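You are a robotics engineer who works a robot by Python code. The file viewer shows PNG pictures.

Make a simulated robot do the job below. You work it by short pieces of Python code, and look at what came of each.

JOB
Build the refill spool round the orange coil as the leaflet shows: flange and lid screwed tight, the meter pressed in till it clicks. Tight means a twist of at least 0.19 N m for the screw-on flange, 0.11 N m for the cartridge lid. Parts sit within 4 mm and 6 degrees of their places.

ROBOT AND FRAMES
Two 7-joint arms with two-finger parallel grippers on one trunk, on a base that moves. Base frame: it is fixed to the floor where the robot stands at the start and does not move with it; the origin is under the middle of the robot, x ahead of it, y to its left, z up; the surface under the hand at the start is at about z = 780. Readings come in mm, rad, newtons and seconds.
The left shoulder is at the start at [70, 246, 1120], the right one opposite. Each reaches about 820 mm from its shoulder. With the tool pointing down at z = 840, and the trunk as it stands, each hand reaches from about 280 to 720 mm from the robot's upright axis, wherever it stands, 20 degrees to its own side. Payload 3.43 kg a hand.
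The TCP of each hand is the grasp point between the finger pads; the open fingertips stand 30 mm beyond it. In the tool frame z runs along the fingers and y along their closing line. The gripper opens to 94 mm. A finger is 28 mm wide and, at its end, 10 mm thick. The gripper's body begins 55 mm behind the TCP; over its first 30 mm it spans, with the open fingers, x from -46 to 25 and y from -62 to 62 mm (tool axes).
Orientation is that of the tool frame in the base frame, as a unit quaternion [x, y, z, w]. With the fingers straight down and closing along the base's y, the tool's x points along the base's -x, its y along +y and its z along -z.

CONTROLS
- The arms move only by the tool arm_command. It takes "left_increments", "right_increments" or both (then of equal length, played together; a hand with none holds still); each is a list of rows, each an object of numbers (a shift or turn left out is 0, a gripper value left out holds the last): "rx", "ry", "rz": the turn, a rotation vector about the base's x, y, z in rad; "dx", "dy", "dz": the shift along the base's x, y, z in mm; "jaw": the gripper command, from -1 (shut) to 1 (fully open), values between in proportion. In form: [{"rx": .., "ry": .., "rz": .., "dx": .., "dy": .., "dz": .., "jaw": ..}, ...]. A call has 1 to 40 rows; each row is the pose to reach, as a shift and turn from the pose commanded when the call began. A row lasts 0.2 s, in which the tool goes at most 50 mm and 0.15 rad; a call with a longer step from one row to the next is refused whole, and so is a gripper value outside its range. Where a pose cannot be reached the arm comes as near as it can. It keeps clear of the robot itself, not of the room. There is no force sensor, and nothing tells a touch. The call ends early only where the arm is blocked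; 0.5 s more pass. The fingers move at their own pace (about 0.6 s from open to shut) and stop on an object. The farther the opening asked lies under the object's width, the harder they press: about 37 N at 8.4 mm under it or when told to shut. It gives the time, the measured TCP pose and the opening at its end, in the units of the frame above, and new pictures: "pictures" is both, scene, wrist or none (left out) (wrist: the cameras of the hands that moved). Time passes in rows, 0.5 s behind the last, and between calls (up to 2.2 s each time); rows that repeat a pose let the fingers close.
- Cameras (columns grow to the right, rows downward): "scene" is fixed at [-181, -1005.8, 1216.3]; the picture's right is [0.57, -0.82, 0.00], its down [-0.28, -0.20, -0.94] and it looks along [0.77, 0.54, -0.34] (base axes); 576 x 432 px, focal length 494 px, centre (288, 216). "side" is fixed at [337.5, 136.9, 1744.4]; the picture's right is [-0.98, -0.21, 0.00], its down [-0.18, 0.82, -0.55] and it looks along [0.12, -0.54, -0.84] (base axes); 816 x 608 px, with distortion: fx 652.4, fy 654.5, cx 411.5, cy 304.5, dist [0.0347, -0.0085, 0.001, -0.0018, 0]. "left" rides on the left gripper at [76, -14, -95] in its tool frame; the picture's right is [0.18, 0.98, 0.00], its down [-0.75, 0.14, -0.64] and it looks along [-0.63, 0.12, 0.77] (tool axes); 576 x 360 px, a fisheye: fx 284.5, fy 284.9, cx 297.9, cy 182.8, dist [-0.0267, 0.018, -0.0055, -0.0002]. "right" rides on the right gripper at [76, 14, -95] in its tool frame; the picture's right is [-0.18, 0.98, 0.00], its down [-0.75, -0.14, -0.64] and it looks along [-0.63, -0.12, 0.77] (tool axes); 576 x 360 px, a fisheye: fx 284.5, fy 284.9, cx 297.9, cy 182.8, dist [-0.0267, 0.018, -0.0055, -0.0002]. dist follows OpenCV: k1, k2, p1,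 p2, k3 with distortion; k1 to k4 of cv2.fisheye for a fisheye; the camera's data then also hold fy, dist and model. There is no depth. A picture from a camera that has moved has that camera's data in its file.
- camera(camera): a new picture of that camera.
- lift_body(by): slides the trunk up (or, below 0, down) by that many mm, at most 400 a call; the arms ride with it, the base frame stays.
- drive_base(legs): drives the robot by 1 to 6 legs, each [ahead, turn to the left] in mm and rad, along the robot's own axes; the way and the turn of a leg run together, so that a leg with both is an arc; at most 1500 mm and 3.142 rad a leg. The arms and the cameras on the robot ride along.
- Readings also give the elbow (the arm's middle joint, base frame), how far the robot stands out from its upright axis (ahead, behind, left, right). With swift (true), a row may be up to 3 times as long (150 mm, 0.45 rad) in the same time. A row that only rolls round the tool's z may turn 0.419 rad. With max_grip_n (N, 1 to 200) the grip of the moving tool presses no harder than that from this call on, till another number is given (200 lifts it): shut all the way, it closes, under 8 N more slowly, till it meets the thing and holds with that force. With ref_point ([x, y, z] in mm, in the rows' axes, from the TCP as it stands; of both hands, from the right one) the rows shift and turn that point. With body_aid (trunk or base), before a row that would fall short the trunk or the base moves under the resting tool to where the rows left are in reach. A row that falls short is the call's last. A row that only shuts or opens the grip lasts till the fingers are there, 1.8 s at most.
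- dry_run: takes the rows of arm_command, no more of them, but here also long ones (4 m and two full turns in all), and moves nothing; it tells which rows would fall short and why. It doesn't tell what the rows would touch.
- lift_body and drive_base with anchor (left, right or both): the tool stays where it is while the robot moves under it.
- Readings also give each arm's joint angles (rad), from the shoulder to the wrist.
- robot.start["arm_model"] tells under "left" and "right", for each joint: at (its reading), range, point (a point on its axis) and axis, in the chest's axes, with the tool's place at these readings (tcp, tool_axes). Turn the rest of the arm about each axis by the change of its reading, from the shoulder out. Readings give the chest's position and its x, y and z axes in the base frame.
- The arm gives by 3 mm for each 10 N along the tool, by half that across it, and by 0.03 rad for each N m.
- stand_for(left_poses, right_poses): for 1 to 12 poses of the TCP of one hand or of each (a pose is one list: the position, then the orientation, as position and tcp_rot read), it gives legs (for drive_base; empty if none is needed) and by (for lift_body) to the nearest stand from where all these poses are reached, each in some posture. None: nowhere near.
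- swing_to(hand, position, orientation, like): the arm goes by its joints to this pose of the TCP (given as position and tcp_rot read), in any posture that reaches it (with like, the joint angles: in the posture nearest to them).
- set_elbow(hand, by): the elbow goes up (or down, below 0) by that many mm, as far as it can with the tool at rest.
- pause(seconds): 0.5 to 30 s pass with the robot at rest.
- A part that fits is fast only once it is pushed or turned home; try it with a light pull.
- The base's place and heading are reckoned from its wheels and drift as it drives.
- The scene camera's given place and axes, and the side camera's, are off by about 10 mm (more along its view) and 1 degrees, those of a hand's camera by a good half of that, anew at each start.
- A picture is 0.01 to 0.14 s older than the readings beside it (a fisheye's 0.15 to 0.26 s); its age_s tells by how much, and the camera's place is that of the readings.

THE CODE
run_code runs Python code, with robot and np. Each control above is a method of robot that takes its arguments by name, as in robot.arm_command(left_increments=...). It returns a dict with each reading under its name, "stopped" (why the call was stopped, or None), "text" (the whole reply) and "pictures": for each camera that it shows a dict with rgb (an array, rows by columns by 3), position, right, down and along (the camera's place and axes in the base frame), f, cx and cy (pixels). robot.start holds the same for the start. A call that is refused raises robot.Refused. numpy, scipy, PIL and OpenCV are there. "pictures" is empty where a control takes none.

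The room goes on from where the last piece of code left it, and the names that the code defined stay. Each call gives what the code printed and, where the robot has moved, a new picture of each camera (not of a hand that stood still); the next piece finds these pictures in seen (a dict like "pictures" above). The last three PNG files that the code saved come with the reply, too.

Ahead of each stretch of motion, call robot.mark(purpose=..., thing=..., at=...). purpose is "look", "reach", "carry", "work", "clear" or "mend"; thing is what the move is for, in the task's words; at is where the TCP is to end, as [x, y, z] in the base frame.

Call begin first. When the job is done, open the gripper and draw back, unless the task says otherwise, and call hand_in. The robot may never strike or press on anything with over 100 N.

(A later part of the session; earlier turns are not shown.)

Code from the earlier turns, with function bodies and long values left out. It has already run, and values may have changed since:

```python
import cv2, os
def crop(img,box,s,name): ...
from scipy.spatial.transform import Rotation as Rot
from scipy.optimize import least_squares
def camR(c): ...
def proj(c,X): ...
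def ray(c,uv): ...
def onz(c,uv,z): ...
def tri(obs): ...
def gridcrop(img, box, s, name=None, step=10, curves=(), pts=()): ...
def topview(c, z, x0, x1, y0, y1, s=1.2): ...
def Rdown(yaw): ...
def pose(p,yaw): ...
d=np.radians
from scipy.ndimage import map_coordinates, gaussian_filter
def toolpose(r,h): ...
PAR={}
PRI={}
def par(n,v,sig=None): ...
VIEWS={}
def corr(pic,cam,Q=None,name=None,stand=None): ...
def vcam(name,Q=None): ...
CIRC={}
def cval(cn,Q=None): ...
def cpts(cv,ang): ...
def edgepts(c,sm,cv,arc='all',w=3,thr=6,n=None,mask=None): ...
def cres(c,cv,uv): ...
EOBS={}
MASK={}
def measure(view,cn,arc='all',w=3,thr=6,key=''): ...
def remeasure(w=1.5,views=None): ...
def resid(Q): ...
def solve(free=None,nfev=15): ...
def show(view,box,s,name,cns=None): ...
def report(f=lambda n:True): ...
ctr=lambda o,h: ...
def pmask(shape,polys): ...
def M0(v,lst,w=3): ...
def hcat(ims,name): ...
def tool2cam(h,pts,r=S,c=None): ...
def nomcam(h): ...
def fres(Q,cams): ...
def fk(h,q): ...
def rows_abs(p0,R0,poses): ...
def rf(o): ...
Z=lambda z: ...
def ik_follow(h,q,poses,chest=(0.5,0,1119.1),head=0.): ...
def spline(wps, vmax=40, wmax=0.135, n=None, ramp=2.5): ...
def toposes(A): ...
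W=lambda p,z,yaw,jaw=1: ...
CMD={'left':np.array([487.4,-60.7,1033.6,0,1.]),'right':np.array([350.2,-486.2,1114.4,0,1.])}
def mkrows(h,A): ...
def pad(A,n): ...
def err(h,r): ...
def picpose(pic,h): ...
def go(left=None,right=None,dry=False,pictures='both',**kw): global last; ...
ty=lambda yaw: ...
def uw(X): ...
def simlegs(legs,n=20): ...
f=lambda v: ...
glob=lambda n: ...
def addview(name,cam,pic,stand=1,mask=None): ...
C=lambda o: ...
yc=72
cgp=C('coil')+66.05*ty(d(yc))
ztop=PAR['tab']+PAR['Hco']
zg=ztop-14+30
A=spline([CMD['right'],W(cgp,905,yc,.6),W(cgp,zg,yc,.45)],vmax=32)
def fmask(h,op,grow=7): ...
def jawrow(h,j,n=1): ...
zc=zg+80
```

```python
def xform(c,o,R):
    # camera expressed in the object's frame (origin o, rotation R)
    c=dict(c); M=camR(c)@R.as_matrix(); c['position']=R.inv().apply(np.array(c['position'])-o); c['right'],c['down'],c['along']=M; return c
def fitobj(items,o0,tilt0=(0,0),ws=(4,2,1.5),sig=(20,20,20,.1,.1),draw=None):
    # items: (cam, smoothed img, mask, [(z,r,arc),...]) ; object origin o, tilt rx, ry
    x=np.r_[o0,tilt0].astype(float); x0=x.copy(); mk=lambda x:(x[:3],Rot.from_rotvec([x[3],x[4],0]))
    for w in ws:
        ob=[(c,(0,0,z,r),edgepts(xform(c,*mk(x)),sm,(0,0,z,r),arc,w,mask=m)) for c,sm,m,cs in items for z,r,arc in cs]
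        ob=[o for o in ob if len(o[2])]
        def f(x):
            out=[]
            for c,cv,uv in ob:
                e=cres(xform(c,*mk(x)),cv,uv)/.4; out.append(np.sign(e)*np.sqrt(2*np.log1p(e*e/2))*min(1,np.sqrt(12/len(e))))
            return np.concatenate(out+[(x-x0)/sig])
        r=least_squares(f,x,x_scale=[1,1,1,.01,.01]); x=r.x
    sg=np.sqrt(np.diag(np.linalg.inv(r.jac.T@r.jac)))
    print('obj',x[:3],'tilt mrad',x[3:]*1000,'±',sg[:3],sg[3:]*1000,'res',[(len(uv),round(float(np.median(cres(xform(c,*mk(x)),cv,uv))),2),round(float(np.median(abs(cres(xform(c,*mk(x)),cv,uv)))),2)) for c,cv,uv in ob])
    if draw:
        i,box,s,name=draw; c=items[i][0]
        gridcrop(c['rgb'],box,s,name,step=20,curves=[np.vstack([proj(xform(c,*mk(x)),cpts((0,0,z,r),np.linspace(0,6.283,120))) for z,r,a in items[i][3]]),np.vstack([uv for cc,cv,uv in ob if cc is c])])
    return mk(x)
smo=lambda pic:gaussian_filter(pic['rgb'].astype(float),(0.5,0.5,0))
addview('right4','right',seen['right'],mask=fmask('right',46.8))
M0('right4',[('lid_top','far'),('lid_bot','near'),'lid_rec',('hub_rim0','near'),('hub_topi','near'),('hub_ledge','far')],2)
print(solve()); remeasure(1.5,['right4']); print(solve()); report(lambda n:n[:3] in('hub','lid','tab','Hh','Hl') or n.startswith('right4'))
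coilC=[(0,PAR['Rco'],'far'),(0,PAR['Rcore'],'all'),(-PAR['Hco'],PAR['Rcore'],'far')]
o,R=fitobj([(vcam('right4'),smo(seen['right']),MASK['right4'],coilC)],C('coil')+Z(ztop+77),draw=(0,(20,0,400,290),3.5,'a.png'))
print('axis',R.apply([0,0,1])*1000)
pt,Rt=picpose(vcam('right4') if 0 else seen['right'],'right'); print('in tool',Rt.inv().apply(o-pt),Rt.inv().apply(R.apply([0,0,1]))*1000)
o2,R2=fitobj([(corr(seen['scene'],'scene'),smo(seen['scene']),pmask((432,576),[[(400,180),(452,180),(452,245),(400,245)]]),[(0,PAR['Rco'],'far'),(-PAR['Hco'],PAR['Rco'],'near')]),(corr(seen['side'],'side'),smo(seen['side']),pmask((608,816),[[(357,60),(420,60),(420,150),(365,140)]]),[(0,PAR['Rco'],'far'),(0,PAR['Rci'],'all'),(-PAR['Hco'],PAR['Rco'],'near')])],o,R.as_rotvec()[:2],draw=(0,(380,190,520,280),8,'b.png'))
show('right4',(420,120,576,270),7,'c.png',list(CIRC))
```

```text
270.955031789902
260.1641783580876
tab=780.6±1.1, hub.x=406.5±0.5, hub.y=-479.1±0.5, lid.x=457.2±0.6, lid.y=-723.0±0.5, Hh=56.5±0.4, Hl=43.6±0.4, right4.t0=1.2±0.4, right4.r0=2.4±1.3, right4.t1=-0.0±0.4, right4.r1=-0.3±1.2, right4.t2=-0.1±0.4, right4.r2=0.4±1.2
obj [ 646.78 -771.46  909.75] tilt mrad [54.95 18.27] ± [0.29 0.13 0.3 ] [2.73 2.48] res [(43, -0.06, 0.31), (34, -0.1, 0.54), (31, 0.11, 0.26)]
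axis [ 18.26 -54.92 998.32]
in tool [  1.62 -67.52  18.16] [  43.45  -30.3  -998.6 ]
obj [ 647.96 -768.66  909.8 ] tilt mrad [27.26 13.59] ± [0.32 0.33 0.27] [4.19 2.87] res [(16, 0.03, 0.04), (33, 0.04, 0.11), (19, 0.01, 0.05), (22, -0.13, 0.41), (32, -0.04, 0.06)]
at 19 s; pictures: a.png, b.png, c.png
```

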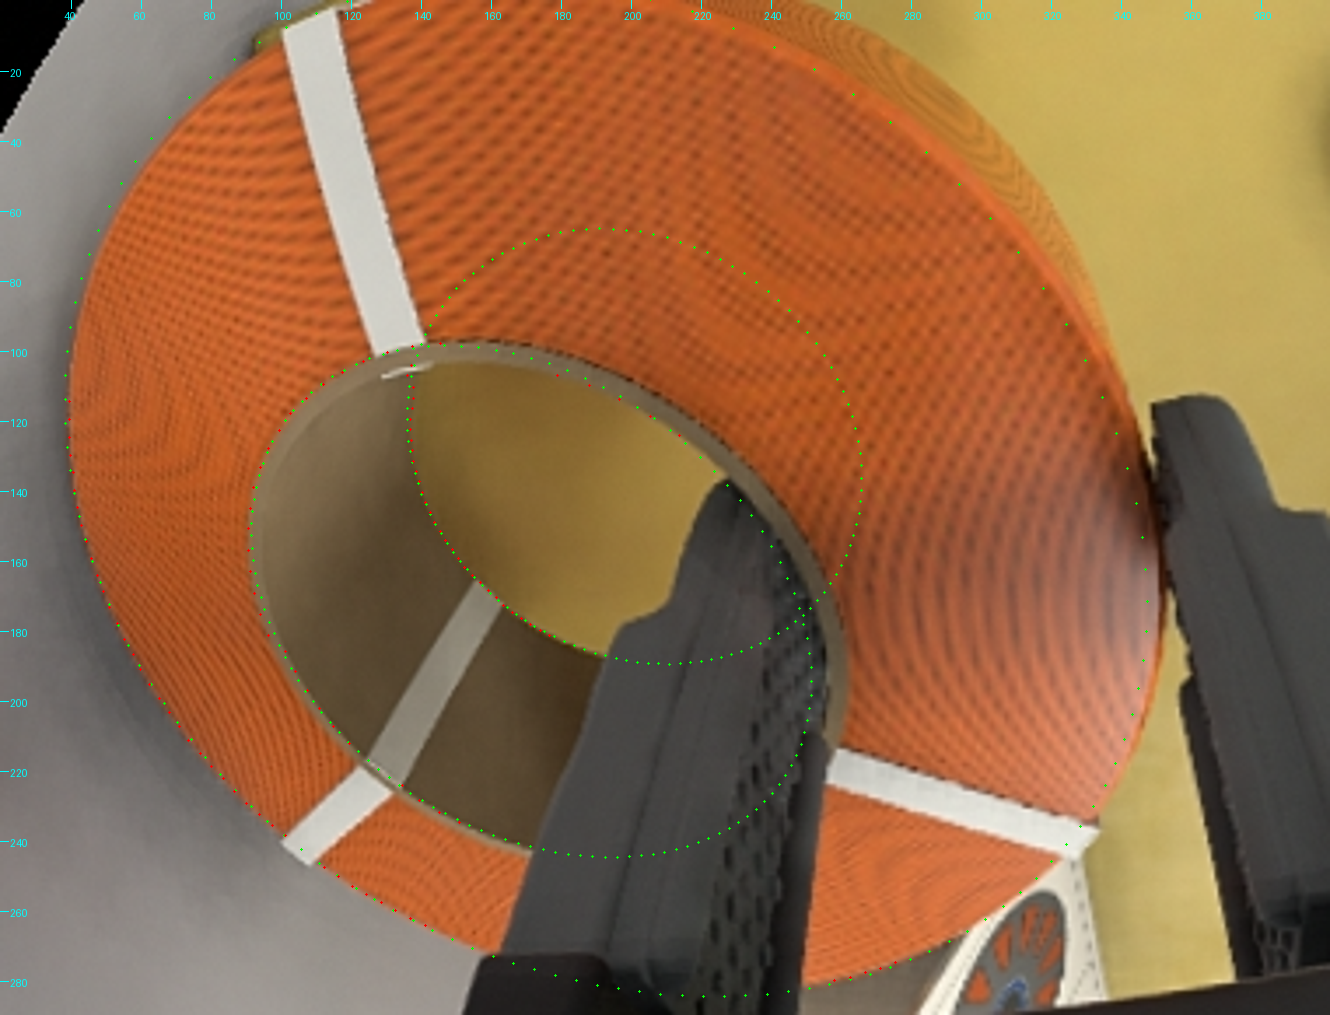

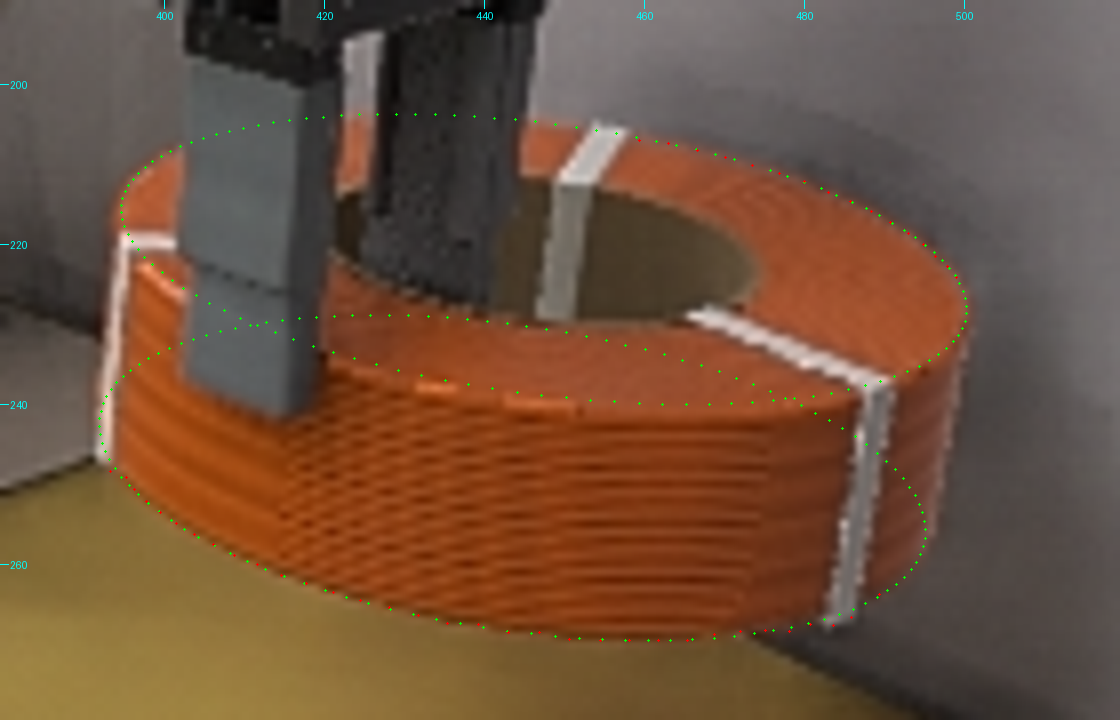

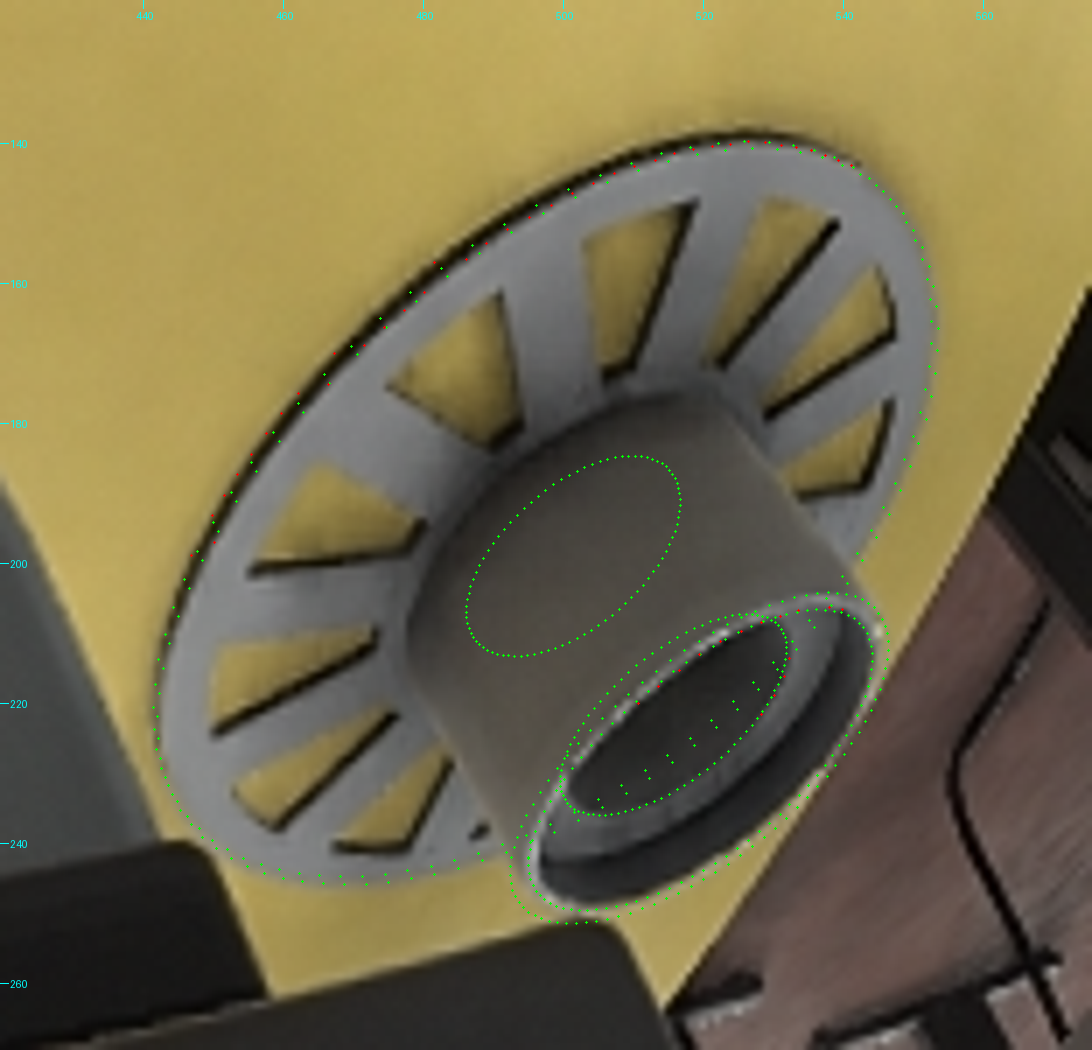

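```python
def edgepts(c,sm,cv,arc='all',w=3,thr=6,n=None,mask=None):
    # arc may be (arc, colour weights): then the signed change outward along these weights is sought
    pol=None
    if isinstance(arc,list): arc,pol=arc[0],np.array(arc[1],float)*(np.ones(3)/3**.5 if np.ndim(arc[1])==0 else 1)
    x,y,z,r=cv; a0=np.arctan2(c['position'][1]-y,c['position'][0]-x)
    if arc=='all': lo,hi=0,2*np.pi
    elif arc=='near': lo,hi=a0-1.15,a0+1.15
    elif arc=='far': lo,hi=a0+np.pi-1.4,a0+np.pi+1.4
    else: lo,hi=np.radians(arc[0]),np.radians(arc[1])
    uv=proj(c,cpts(cv,np.linspace(lo,hi,60))); L=np.linalg.norm(np.diff(uv,axis=0),axis=1).sum()
    ang=np.linspace(lo,hi,n or int(np.clip(L/3,10,70)),endpoint=False)
    uv=proj(c,cpts(cv,ang)); t=proj(c,cpts(cv,ang+1e-3))-uv; t/=np.linalg.norm(t,axis=1)[:,None]; nn=np.c_[t[:,1],-t[:,0]]
    nn*=np.sign(((proj(c,cpts((x,y,z,r+.1),ang))-uv)*nn).sum(1))[:,None]
    s=np.arange(-w-1,w+1.01,.25); out=[]; H,W_=sm.shape[:2]
    for p,nv,tv in zip(uv,nn,t):
        if not(4<p[0]<W_-5 and 4<p[1]<H-5): continue
        if mask is not None and mask[int(p[1]),int(p[0])]: continue
        prof=0
        for o in(-1,0,1):
            q=p+o*tv+s[:,None]*nv; prof=prof+np.stack([map_coordinates(sm[...,k],[q[:,1],q[:,0]],order=1,mode='nearest') for k in range(3)],1)/3
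        D=prof[4:]-prof[:-4]; g=np.linalg.norm(D,axis=1) if pol is None else D@pol/np.linalg.norm(pol)
        ss=s[2:-2]; i=np.argmax(g*np.exp(-(ss/(2*w))**2))
        if g[i]<thr or i<2 or i>len(g)-3: continue
        j=slice(max(i-3,0),i+4); ww=np.maximum(g[j]-.6*g[i],0); out.append(p+nv*(ss[j]@ww/ww.sum()))
    return np.array(out).reshape(-1,2)
for v in('right2','right3','right4','left2','side0','scene0'):
    for k in [k for k in EOBS if k[0]==v and k[1] in('hub_rim0','hub_rim') and 'near' in k[2]]: del EOBS[k]
    M0(v,[('hub_rim0',['near',(1,1,0)]),('hub_rim',['near',-1])],2)
M0('right4',[('hub_rim',[(110,200),(1,1,-1)])],2); 
del EOBS[('right4','hub_ledge','far')]
par('Rcard',48,2); CIRC['coil_card']=('coil',['tab','Hco'],'Rcard')
M0('right3',[('coil_card',['all',(1,0,-1)])],2.5); M0('right2',[('coil_card',['all',(1,0,-1)])],2)
PAR['Rh']=42.6; PRI['Rh']=(42.6,.5)
print(solve()); remeasure(1.5); print(solve()); report(glob)
coilC=[(0,PAR['Rco'],['far',(-1,0,1)]),(0,PAR['Rcard'],['all',(1,0,-1)]),(-PAR['Hco'],PAR['Rcore'],['far',-1])]
print('before lift'); o,R=fitobj([(vcam('right3'),VIEWS['right3']['sm'],MASK['right3'],coilC)],C('coil')+Z(ztop))
def intool(o,R,pic,h):
    pt,Rt=picpose(pic,h); a=Rt.inv().apply(o-pt); ax=Rt.inv().apply(R.apply([0,0,1])); print('  in tool',a,'axis',ax*1000); return a,ax
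intool(o,R,VIEWS['right3']['pic'],'right')
o,R=fitobj([(corr(seen['right'],'right'),smo(seen['right']),MASK['right4'],coilC)],C('coil')+Z(ztop+77),draw=(0,(20,0,400,290),3.5,'a.png'))
ca,cax=intool(o,R,seen['right'],'right')
```

```text
269.9321800887111
254.54758671290858
scene.t0=6.5±1.7, scene.r0=0.3±1.1, scene.t1=-1.7±1.5, scene.r1=-5.6±1.8, scene.t2=-3.4±1.7, scene.r2=8.2±0.8, side.t0=-5.7±2.0, side.r0=0.8±1.1, side.t1=1.6±1.6, side.r1=-2.3±1.6, side.t2=-10.3±1.8, side.r2=-7.4±1.5, left.t0=-2.4±0.3, left.r0=-6.5±2.0, left.t1=0.5±0.6, left.r1=6.1±1.6, left.t2=-0.1±1.3, left.r2=-8.0±1.5, right.t0=-0.2±0.3, right.r0=0.1±1.3, right.t1=-4.8±0.5, right.r1=-1.8±1.3, right.t2=13.9±1.2, right.r2=8.6±1.3, tab=779.5±1.1, hub.x=405.7±0.5, hub.y=-478.9±0.5, fl.x=563.4±0.7, fl.y=-103.4±0.6, cart.x=529.1±0.5, cart.y=-298.9±0.6, lid.x=456.5±0.5, lid.y=-722.3±0.5, met.x=599.2±0.5, met.y=-410.2±0.6, coil.x=647.1±0.5, coil.y=-769.0±0.7, Rf=98.7±0.1, tf=3.8±0.1, Rh=42.6±0.5, Rhi=40.4±0.2, Hh=58.8±0.3, Hl=45.1±0.5, Rb=27.0±0.1, Hf=15.0±0.2, Rb2=26.9±0.1, Rneck=21.6±0.1, Hc=69.9±0.3, Rcol=31.0±5.0, Hcol=59.0±5.0, Rbody=22.8±0.3, Rlid=27.6±0.1, Hlid=20.8±0.2, Rrec=20.4±0.1, Rmet=22.4±0.3, Hmet=15.6±0.4, Rco=89.0±0.2, Rci=45.3±0.3, Hco=52.4±0.2, fa=13.8±0.2, fb=0.7±0.4, fc=-0.1±0.7, st0.x=2.9±1.0, st0.y=-2.5±0.9, st0.a=11.0±1.3, Rcore=45.5±0.1, Rcob=88.0±3.0, Rcard=48.4±0.1
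before lift
obj [ 647.16 -768.97  831.77] tilt mrad [ 3.14 -1.56] ± [0.16 0.12 0.19] [2.1  2.45] res [(45, 0.05, 0.05), (47, -0.2, 0.24)]
  in tool [ -0.52 -67.24  17.83] axis [   5.45    1.09 -999.98]
obj [ 647.43 -768.72  908.82] tilt mrad [31.78  4.41] ± [0.22 0.12 0.2 ] [2.29 1.75] res [(43, 0.05, 0.05), (35, -0.28, 0.29), (19, 0.05, 0.12)]
  in tool [ -1.19 -67.29  19.1 ] axis [  25.7    -9.97 -999.62]
at 19 s; pictures: a.png
```

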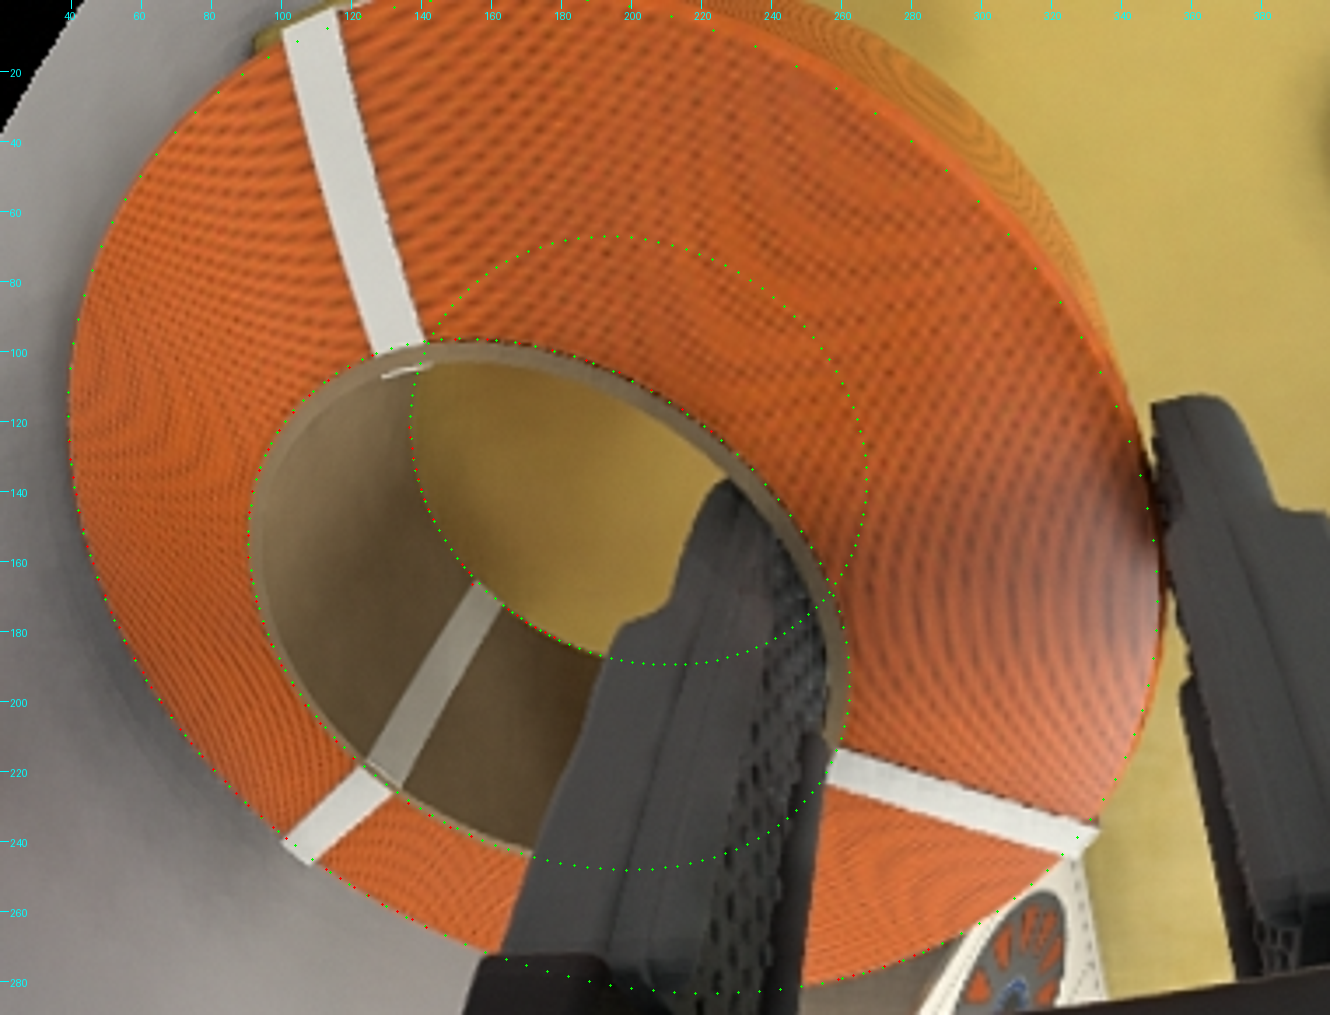

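```python
for h in CMD: CMD[h]=np.r_[CMD[h][:5],0,0]
def Rc(a): return Rot.from_rotvec([a[5],a[6],0])*Rdown(a[3])
def W(p,z,yaw,jaw=1,tilt=(0,0)): return np.array([p[0],p[1],z,d(yaw),jaw,tilt[0],tilt[1]],float)
def mkrows(h,A):
    c=CMD[h]; out=[]
    for a in A:
        rv=(Rc(a)*Rc(c).inv()).as_rotvec(); th=np.linalg.norm(rv); want=np.array([0,0,a[3]-c[3]])
        if th>1e-6: rv=min((rv/th*(th+2*np.pi*k) for k in(-1,0,1)),key=lambda v:np.linalg.norm(v-want))
        out.append(dict(dx=float(a[0]-c[0]),dy=float(a[1]-c[1]),dz=float(a[2]-c[2]),rx=float(rv[0]),ry=float(rv[1]),rz=float(rv[2]),jaw=float(np.clip(a[4],-1,1))))
    return out
def err(h,r):
    p,R=toolpose(r,h); e=(R*Rc(CMD[h]).inv()).as_rotvec()
    s=f"{h}: cmd {CMD[h][:3]} yaw {np.degrees(CMD[h][3]):.1f} | dp {p-CMD[h][:3]} drot(mrad) {e*1000} open {r[h+'_opening']} q {r[h+'_joint angles']}"
    if h in r['pictures']:
        p,R=picpose(r['pictures'][h],h); s+=f"\n    by camera data: dp {p-CMD[h][:3]} drot {(R*Rc(CMD[h]).inv()).as_rotvec()*1000}"
    return s
def mark(purpose,thing,a): robot.mark(purpose=purpose,thing=thing,at=[round(float(v),1) for v in a[:3]])
# coil's middle and axis relative to the commanded tool pose
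ax=Rot.from_rotvec([.030,.007,0]).apply([0,0,1]); mid=np.array([647.5,-768.7,909.1])-26.2*ax
R0c=Rc(CMD['right']); cm_t=R0c.inv().apply(mid-CMD['right'][:3]); cax_t=R0c.inv().apply(ax); print(cm_t,cax_t)
def place(p_t,ax_t,P_w,yaw,jaw):
    a=Rdown(d(yaw)).apply(ax_t); rv=np.cross(a,[0,0,1]); w=W((0,0),0,yaw,jaw,rv[:2]); w[:3]=np.array(P_w)-Rc(w).apply(p_t); return w
w1=place(cm_t,cax_t,(522,-662,884),84,-1); w2=place(cm_t,cax_t,C('hub')+Z(838.3+12+26.2),100,-1); print(w1,w2)
A=spline([CMD['right'],w1,w2],vmax=30,ramp=3.5)
w3=w2.copy(); w3[2]=871
go(right=np.vstack([A,w3]),dry=True)
```

```text
[ -1.56 -66.36  46.67] [ 0.03 -0.02 -1.  ]
[ 455.24 -655.32  929.63    1.47   -1.     -0.03   -0.01] [ 339.67 -490.88  922.13    1.75   -1.     -0.02   -0.02]
dry 17 rows: every row is in reach
at 19 s; pictures: scene, side
```

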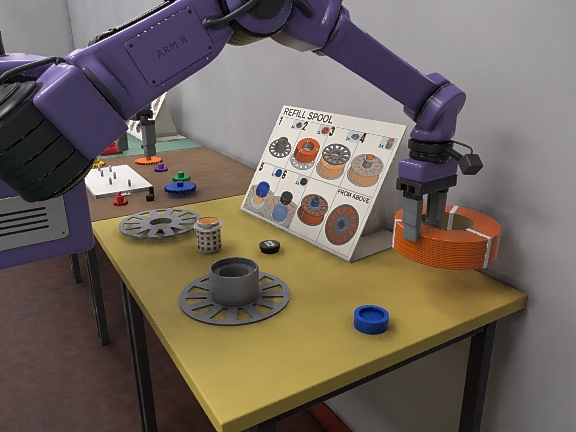

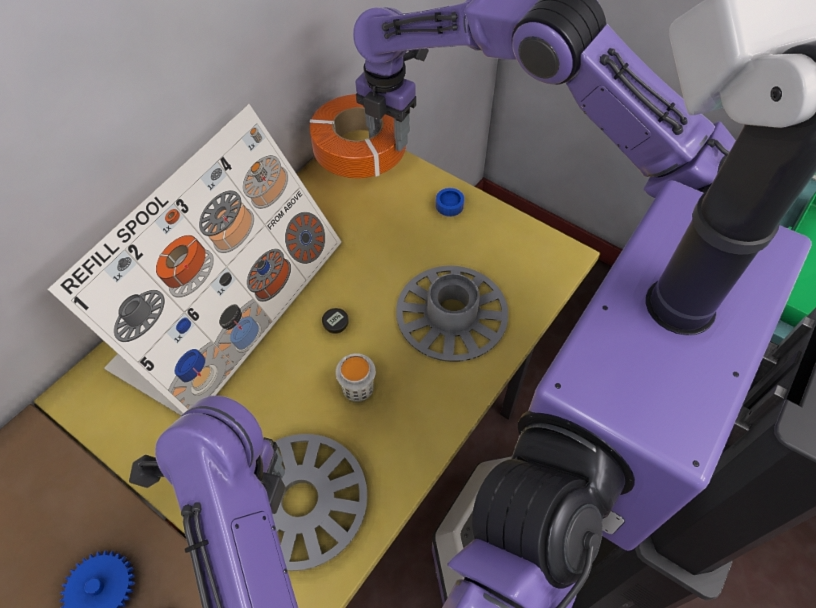

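```python
mark('carry','orange coil',w2)
r5=go(right=A)
```

```text
t 23.1 rows 16 stopped None chest [105.1, -252.7, 1122.7]
right: cmd [ 339.67 -490.88  922.13] yaw 100.0 | dp [0.13 1.28 1.77] drot(mrad) [0.56 2.71 3.94] open 47.0 q [2.95, -0.047, 0.454, 2.499, -0.031, -0.508, -1.395]
    by camera data: dp [-0.77 -1.01 -0.7 ] drot [1.09 1.39 2.11]
at 23 s; pictures: scene, right, side
```

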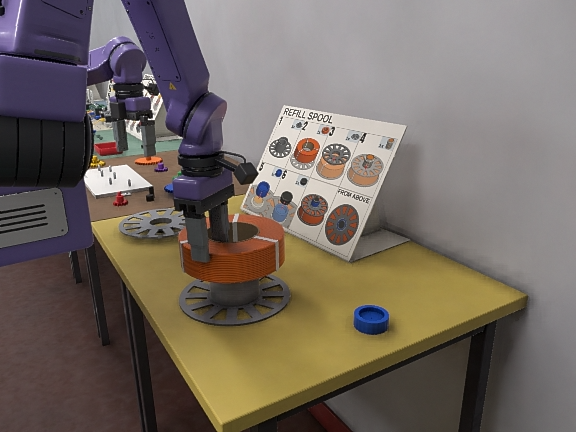

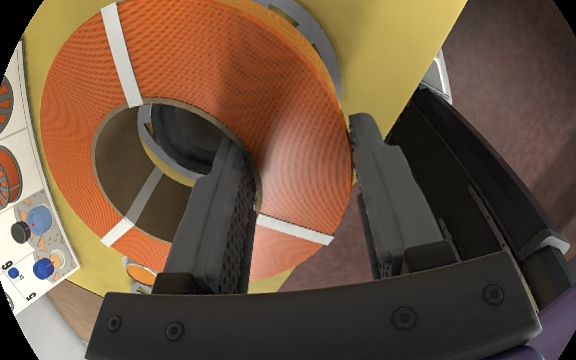

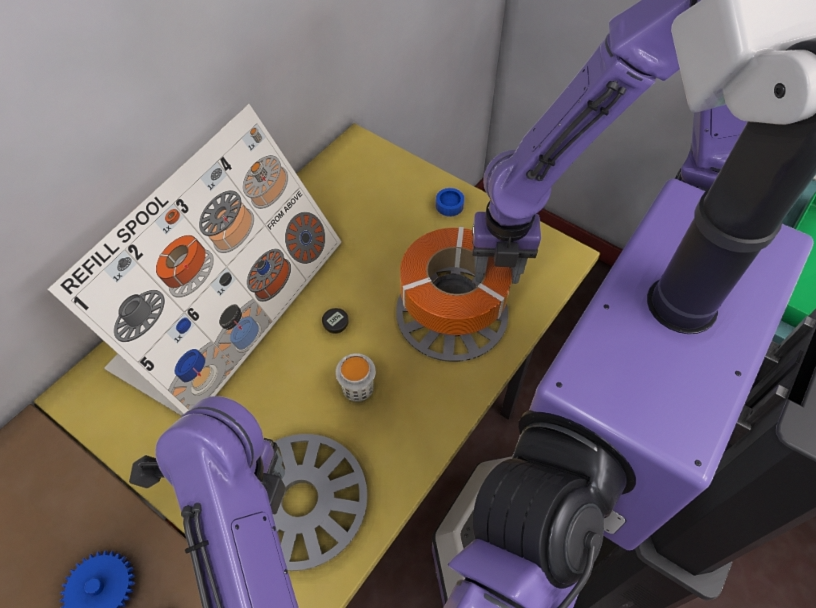

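```python
c5=corr(seen['right'],'right'); sm5=smo(seen['right']); m5=fmask('right',47)
o,R=fitobj([(c5,sm5,m5,coilC)],C('hub')+Z(904),draw=None); intool(o,R,seen['right'],'right')
sc=corr(seen['scene'],'scene'); sdc=corr(seen['side'],'side')
o2,R2=fitobj([(sc,smo(seen['scene']),pmask((432,576),[[(183,190),(233,190),(233,245),(210,262),(186,262)]]),[(0,PAR['Rco'],'far'),(-PAR['Hco'],PAR['Rco'],'near')]),(sdc,smo(seen['side']),pmask((608,816),[[(472,205),(545,205),(545,285),(472,285)]]),[(0,PAR['Rco'],'far'),(0,PAR['Rcard'],['all',(1,0,-1)]),(-PAR['Hco'],PAR['Rco'],'near')])],o,R.as_rotvec()[:2],draw=(1,(385,215,525,370),7,'b.png'))
ang=np.linspace(0,6.283,160)
gridcrop(seen['right']['rgb'],(110,0,360,210),6,'a.png',step=20,curves=[np.vstack([proj(c5,cpts(cval(k),ang)) for k in('hub_top','hub_topi','hub_ledge','hub_rim')]),proj(xform(c5,o,R),cpts((0,0,-PAR['Hco'],PAR['Rcore']),ang))])
print(C('hub'))
```

```text
obj [ 404.98 -479.37  903.52] tilt mrad [-0.38 -4.98] ± [0.24 0.13 0.28] [2.17 2.26] res [(35, 0.06, 0.08), (35, -0.21, 0.23), (30, -0.07, 0.11)]
  in tool [ -1.18 -66.98  18.88] axis [  23.8    -9.91 -999.67]
obj [ 405.84 -477.95  904.35] tilt mrad [-2.72  8.07] ± [0.23 0.19 0.23] [4.24 3.08] res [(17, 0.07, 0.22), (33, 0.01, 0.12), (26, -0.09, 0.14), (36, 0.07, 0.14), (39, -0.03, 0.14)]
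[ 405.68 -478.9     0.  ]
at 23 s; pictures: b.png, a.png
```

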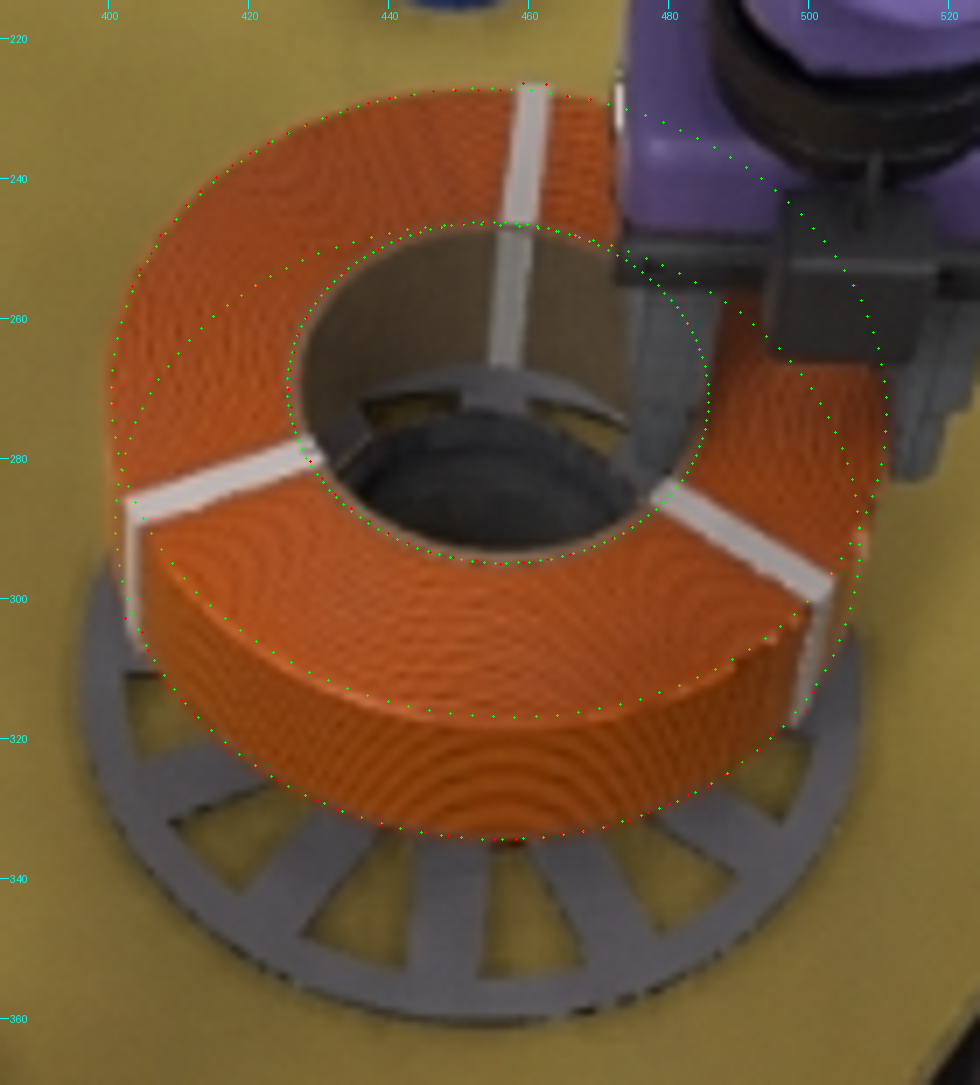

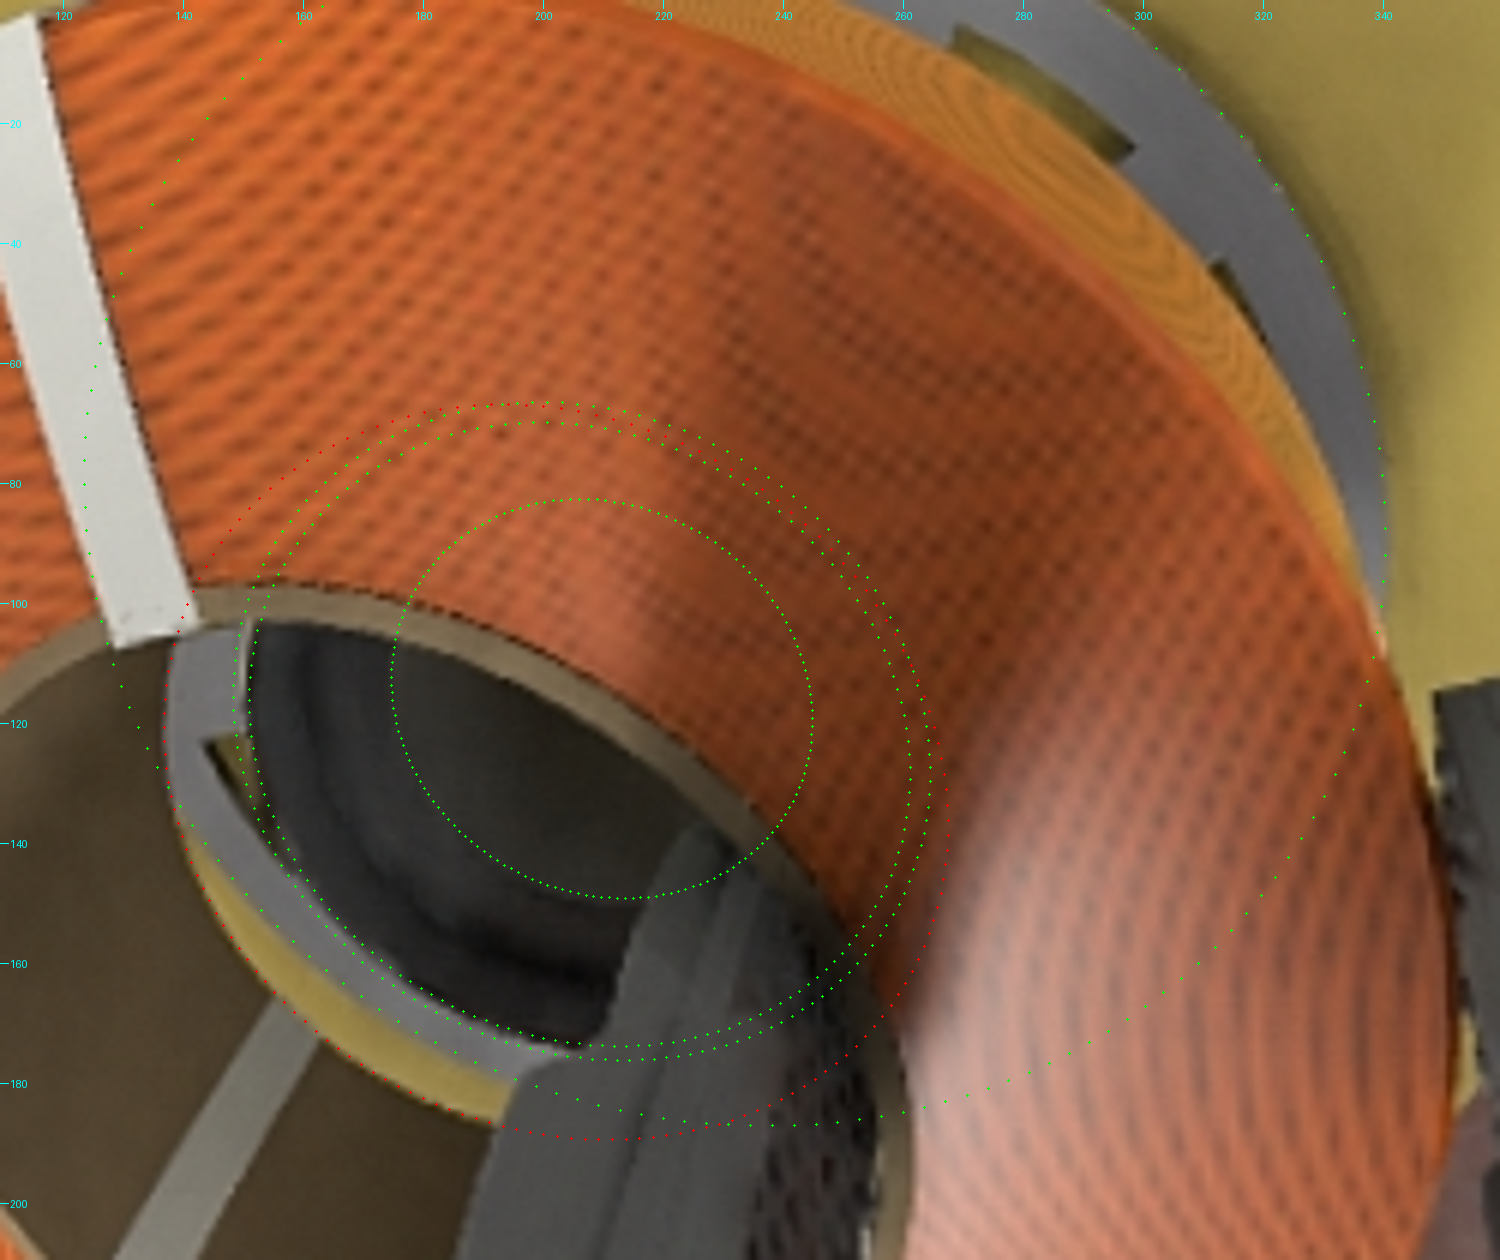

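```python
w3=CMD['right'].copy(); w3[0]+=.3; w3[2]=870.0
mark('carry','orange coil',w3)
r6=go(right=spline([CMD['right'],w3],vmax=10))
c6=corr(seen['right'],'right'); o,R=fitobj([(c6,smo(seen['right']),m5,coilC[:2])],C('hub')+Z(851.5)); intool(o,R,seen['right'],'right')
a=gridcrop(seen['right']['rgb'],(80,60,300,260),4,step=20,curves=[np.vstack([proj(c6,cpts(cval(k),ang)) for k in('hub_top','hub_topi','hub_ledge')])])
b=gridcrop(seen['scene']['rgb'],(170,210,300,335),5,step=20); hcat([a,b],'a.png')
```

```text
t 25.8 rows 8 stopped None chest [105.1, -252.8, 1122.7]
right: cmd [ 339.97 -490.88  870.  ] yaw 100.0 | dp [ 0.33 -0.42  0.4 ] drot(mrad) [0.59 2.7  2.41] open 47.0 q [2.763, -0.159, 0.424, 2.473, -0.105, -0.284, -1.429]
    by camera data: dp [-0.19 -0.4  -1.28] drot [2.25 1.51 3.52]
obj [ 397.2  -479.8   864.87] tilt mrad [-299.3   188.94] ± [4.78 2.5  4.87] [18.98 26.38] res [(2, -0.42, 0.63), (14, -0.01, 0.08)]
  in tool [ -3.09 -58.68  57.38] axis [-232.49 -247.5  -940.58]
at 26 s; pictures: scene, right, side, a.png
```

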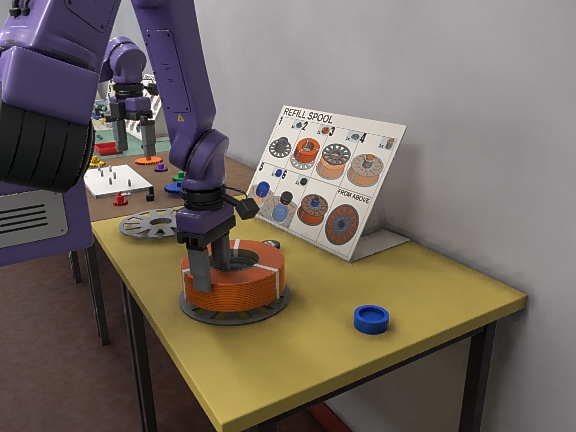

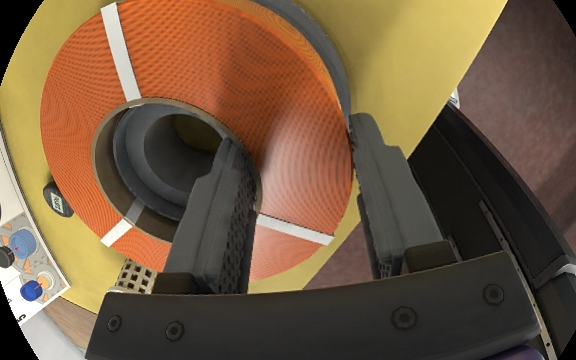

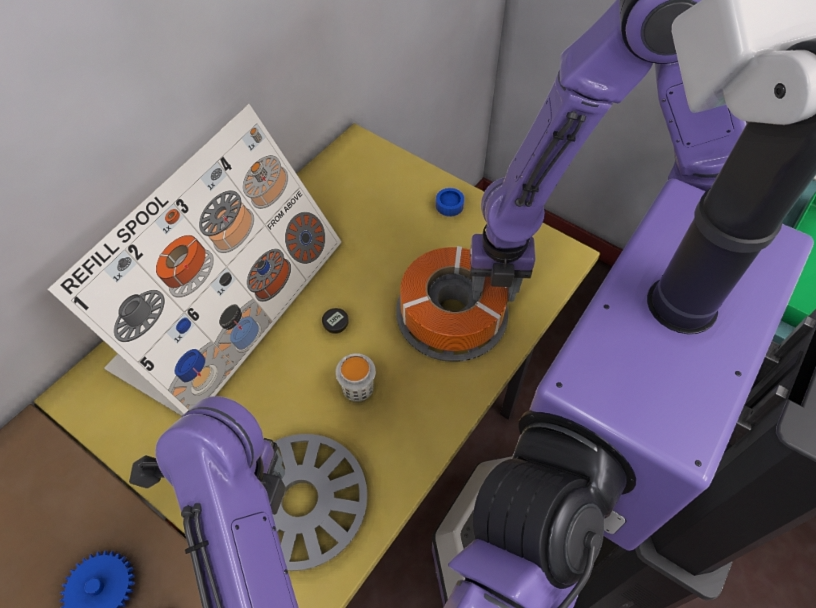

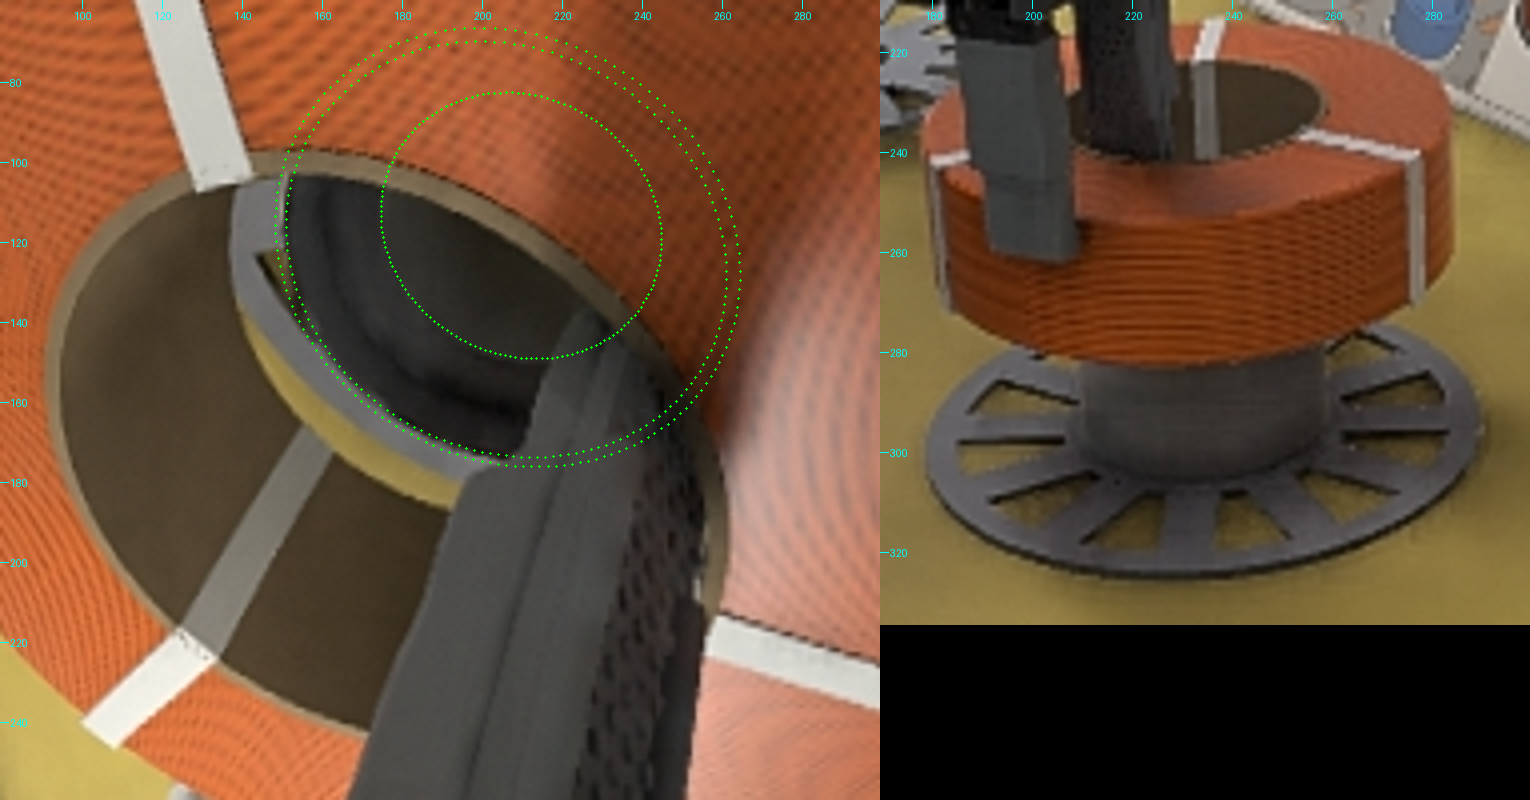

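```python
c6=corr(seen['right'],'right'); o,R=fitobj([(c6,smo(seen['right']),m5,coilC[:2])],C('hub')+Z(851.5)); intool(o,R,seen['right'],'right')
def coilmask(c,o,R,z,r):
    m=np.ones((360,576),np.uint8); cv2.fillPoly(m,[np.int32(proj(xform(c,o,R),cpts((0,0,z,r),ang)))],0); return cv2.dilate(m,np.ones((7,7),np.uint8))>0
addview('right6','right',seen['right'],mask=coilmask(c6,o,R,0,45.4)|m5)
M0('right6',[('hub_top',['far',(1,0,-1)]),('hub_ledge',['far',1])],3)
measure('right6','hub_rim',[(-175,-125),(1,1,-1)],2,key='a'); 
g6=(np.clip(seen['right']['rgb']/255.*2.2,0,1)**.8*255).astype(np.uint8)
gridcrop(g6,(90,85,270,235),8,'a.png',step=10,curves=[np.vstack([proj(c6,cpts(cval(k),ang)) for k in('hub_top','hub_topi','hub_ledge','hub_bore0')]),np.vstack([o_['uv'] for k,o_ in EOBS.items() if k[0]=='right6'])])
```

```text
obj [ 405.36 -478.86  851.44] tilt mrad [0.97 1.12] ± [0.75 0.35 0.91] [3.85 5.74] res [(34, 0.04, 0.04), (35, -0.07, 0.21)]
  in tool [ -1.04 -66.49  18.25] axis [  25.04  -15.75 -999.56]
at 26 s; pictures: a.png
```

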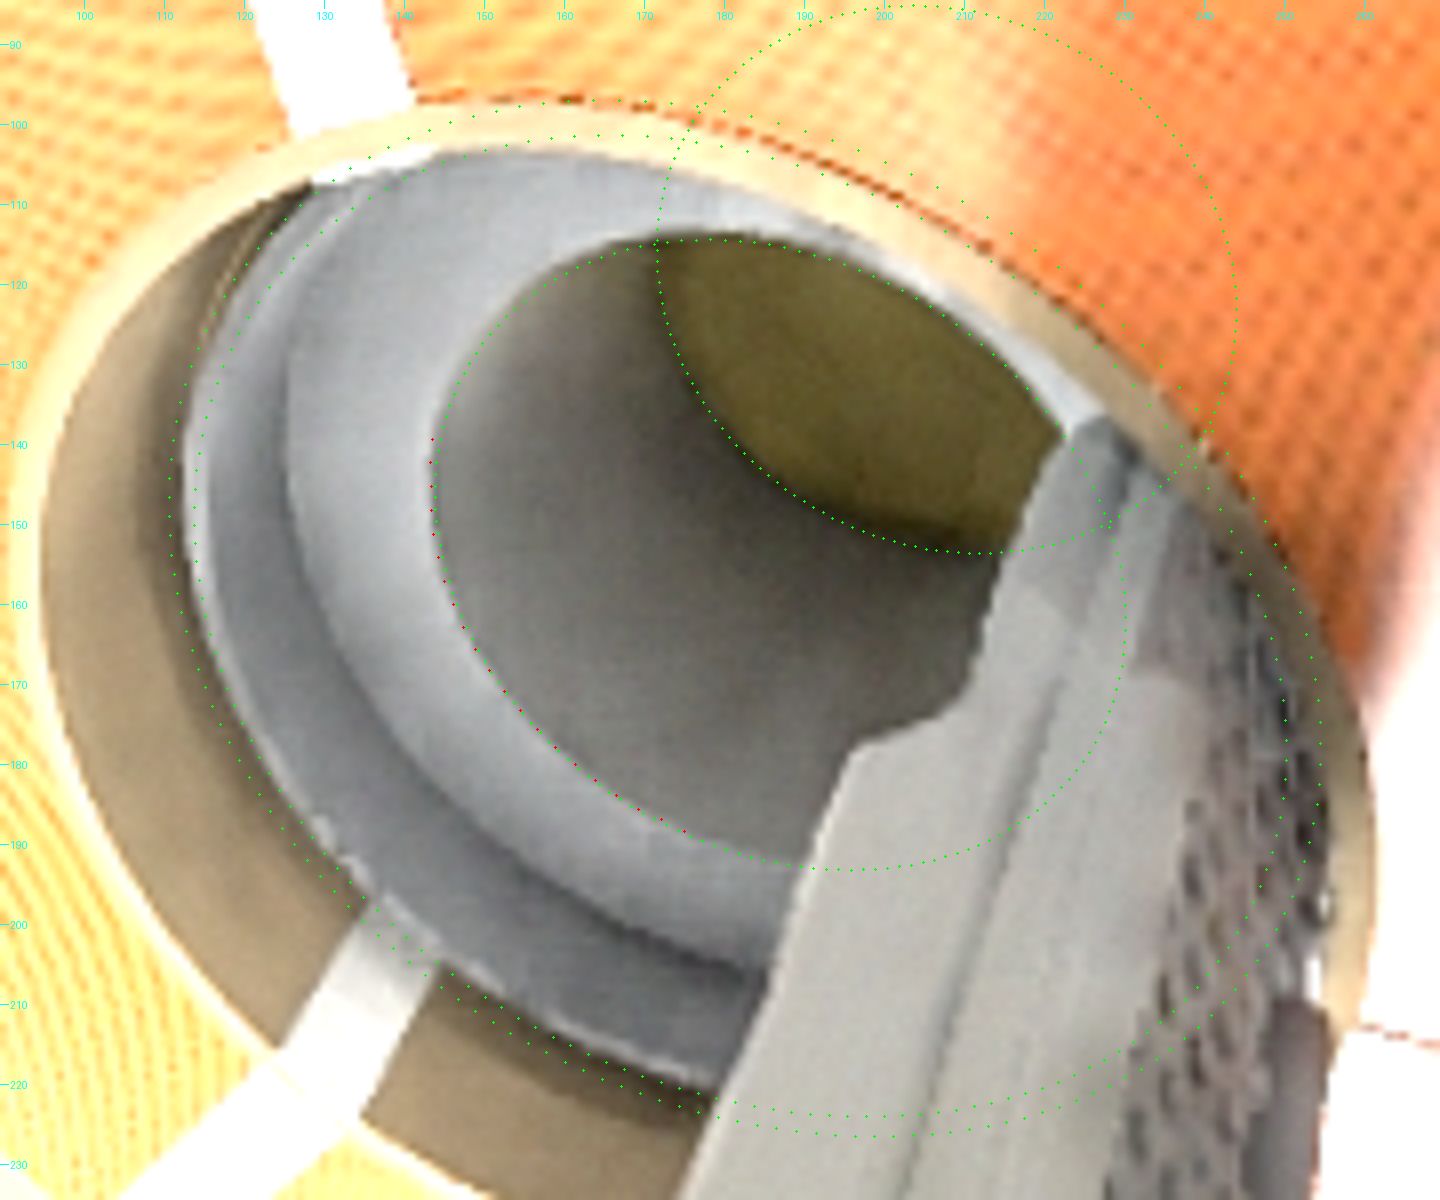

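```python
for k in [k for k in EOBS if k[1]=='hub_topi' or k[0]=='right6']: del EOBS[k]
PAR['Hh']=56.5; PRI['Rh']=(42.6,2); PAR['Rhi']=40.2
CIRC['hub_ledgeo']=('hub',['tab','Hl'],'Rhi')
M0('right6',[('hub_top',['far',-1]),('hub_ledge',['all',1]),('hub_ledgeo',['far',-1])],3)
M0('right0',[('hub_top',['far',-1]),('hub_topi',['far',1])],1.5)
M0('scene0',[('hub_top',['far',(1,1,-1)])],2)
EOBS[('scene0','hub_top',"['far', (1, 1, -1)]")]['thr']=6
MASK['scene0']=pmask((432,576),[[(195,217),(222,217),(222,252),(195,252)],[(208,272),(259,272),(259,290),(208,290)]]); remeasure(1.5,['scene0'])
print(solve()); remeasure(1.5); print(solve()); report(glob)
c6=vcam('right6')
gridcrop(g6,(90,85,270,235),8,'a.png',step=10,curves=[np.vstack([proj(c6,cpts(cval(k),ang)) for k in('hub_top','hub_topi','hub_ledge','hub_ledgeo')]),np.vstack([o_['uv'] for k,o_ in EOBS.items() if k[0]=='right6'])])
show('scene0',(195,245,275,315),12,'b.png',['hub_top','hub_topi','hub_ledge','hub_ledgeo'])
```

```text
264.76785283865604
265.8309434837152
scene.t0=7.0±1.5, scene.r0=-0.1±1.1, scene.t1=-1.9±1.4, scene.r1=-6.1±1.7, scene.t2=-3.0±1.4, scene.r2=8.2±0.7, side.t0=-5.5±2.0, side.r0=1.5±1.2, side.t1=2.7±1.6, side.r1=-2.5±1.7, side.t2=-9.3±1.6, side.r2=-7.8±1.3, left.t0=-2.4±0.3, left.r0=-6.6±2.0, left.t1=0.5±0.6, left.r1=6.4±1.6, left.t2=0.4±1.1, left.r2=-8.3±1.4, right.t0=-0.3±0.2, right.r0=0.3±1.2, right.t1=-4.8±0.5, right.r1=-1.4±1.2, right.t2=14.4±1.1, right.r2=8.4±1.2, tab=779.3±1.0, hub.x=405.8±0.4, hub.y=-478.9±0.5, fl.x=563.2±0.7, fl.y=-103.5±0.5, cart.x=529.0±0.5, cart.y=-298.9±0.6, lid.x=456.7±0.4, lid.y=-722.2±0.5, met.x=599.2±0.5, met.y=-410.2±0.6, coil.x=647.3±0.5, coil.y=-768.8±0.6, Rf=98.6±0.1, tf=3.8±0.1, Rh=42.9±0.3, Rhi=39.8±0.2, Hh=56.0±0.3, Hl=44.9±0.3, Rb=27.1±0.1, Hf=15.0±0.2, Rb2=26.9±0.1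, Rneck=21.5±0.1, Hc=69.8±0.3, Rcol=31.0±5.0, Hcol=59.0±5.0, Rbody=22.7±0.3, Rlid=27.6±0.1, Hlid=20.8±0.2, Rrec=20.4±0.1, Rmet=22.3±0.3, Hmet=15.6±0.4, Rco=88.9±0.2, Rci=45.2±0.3, Hco=52.4±0.2, fa=13.7±0.2, fb=0.5±0.4, fc=-0.1±0.7, st0.x=2.4±0.9, st0.y=-2.9±0.9, st0.a=11.4±1.3, Rcore=45.5±0.1, Rcob=88.0±3.0, Rcard=48.3±0.1
at 26 s; pictures: a.png, b.png
```

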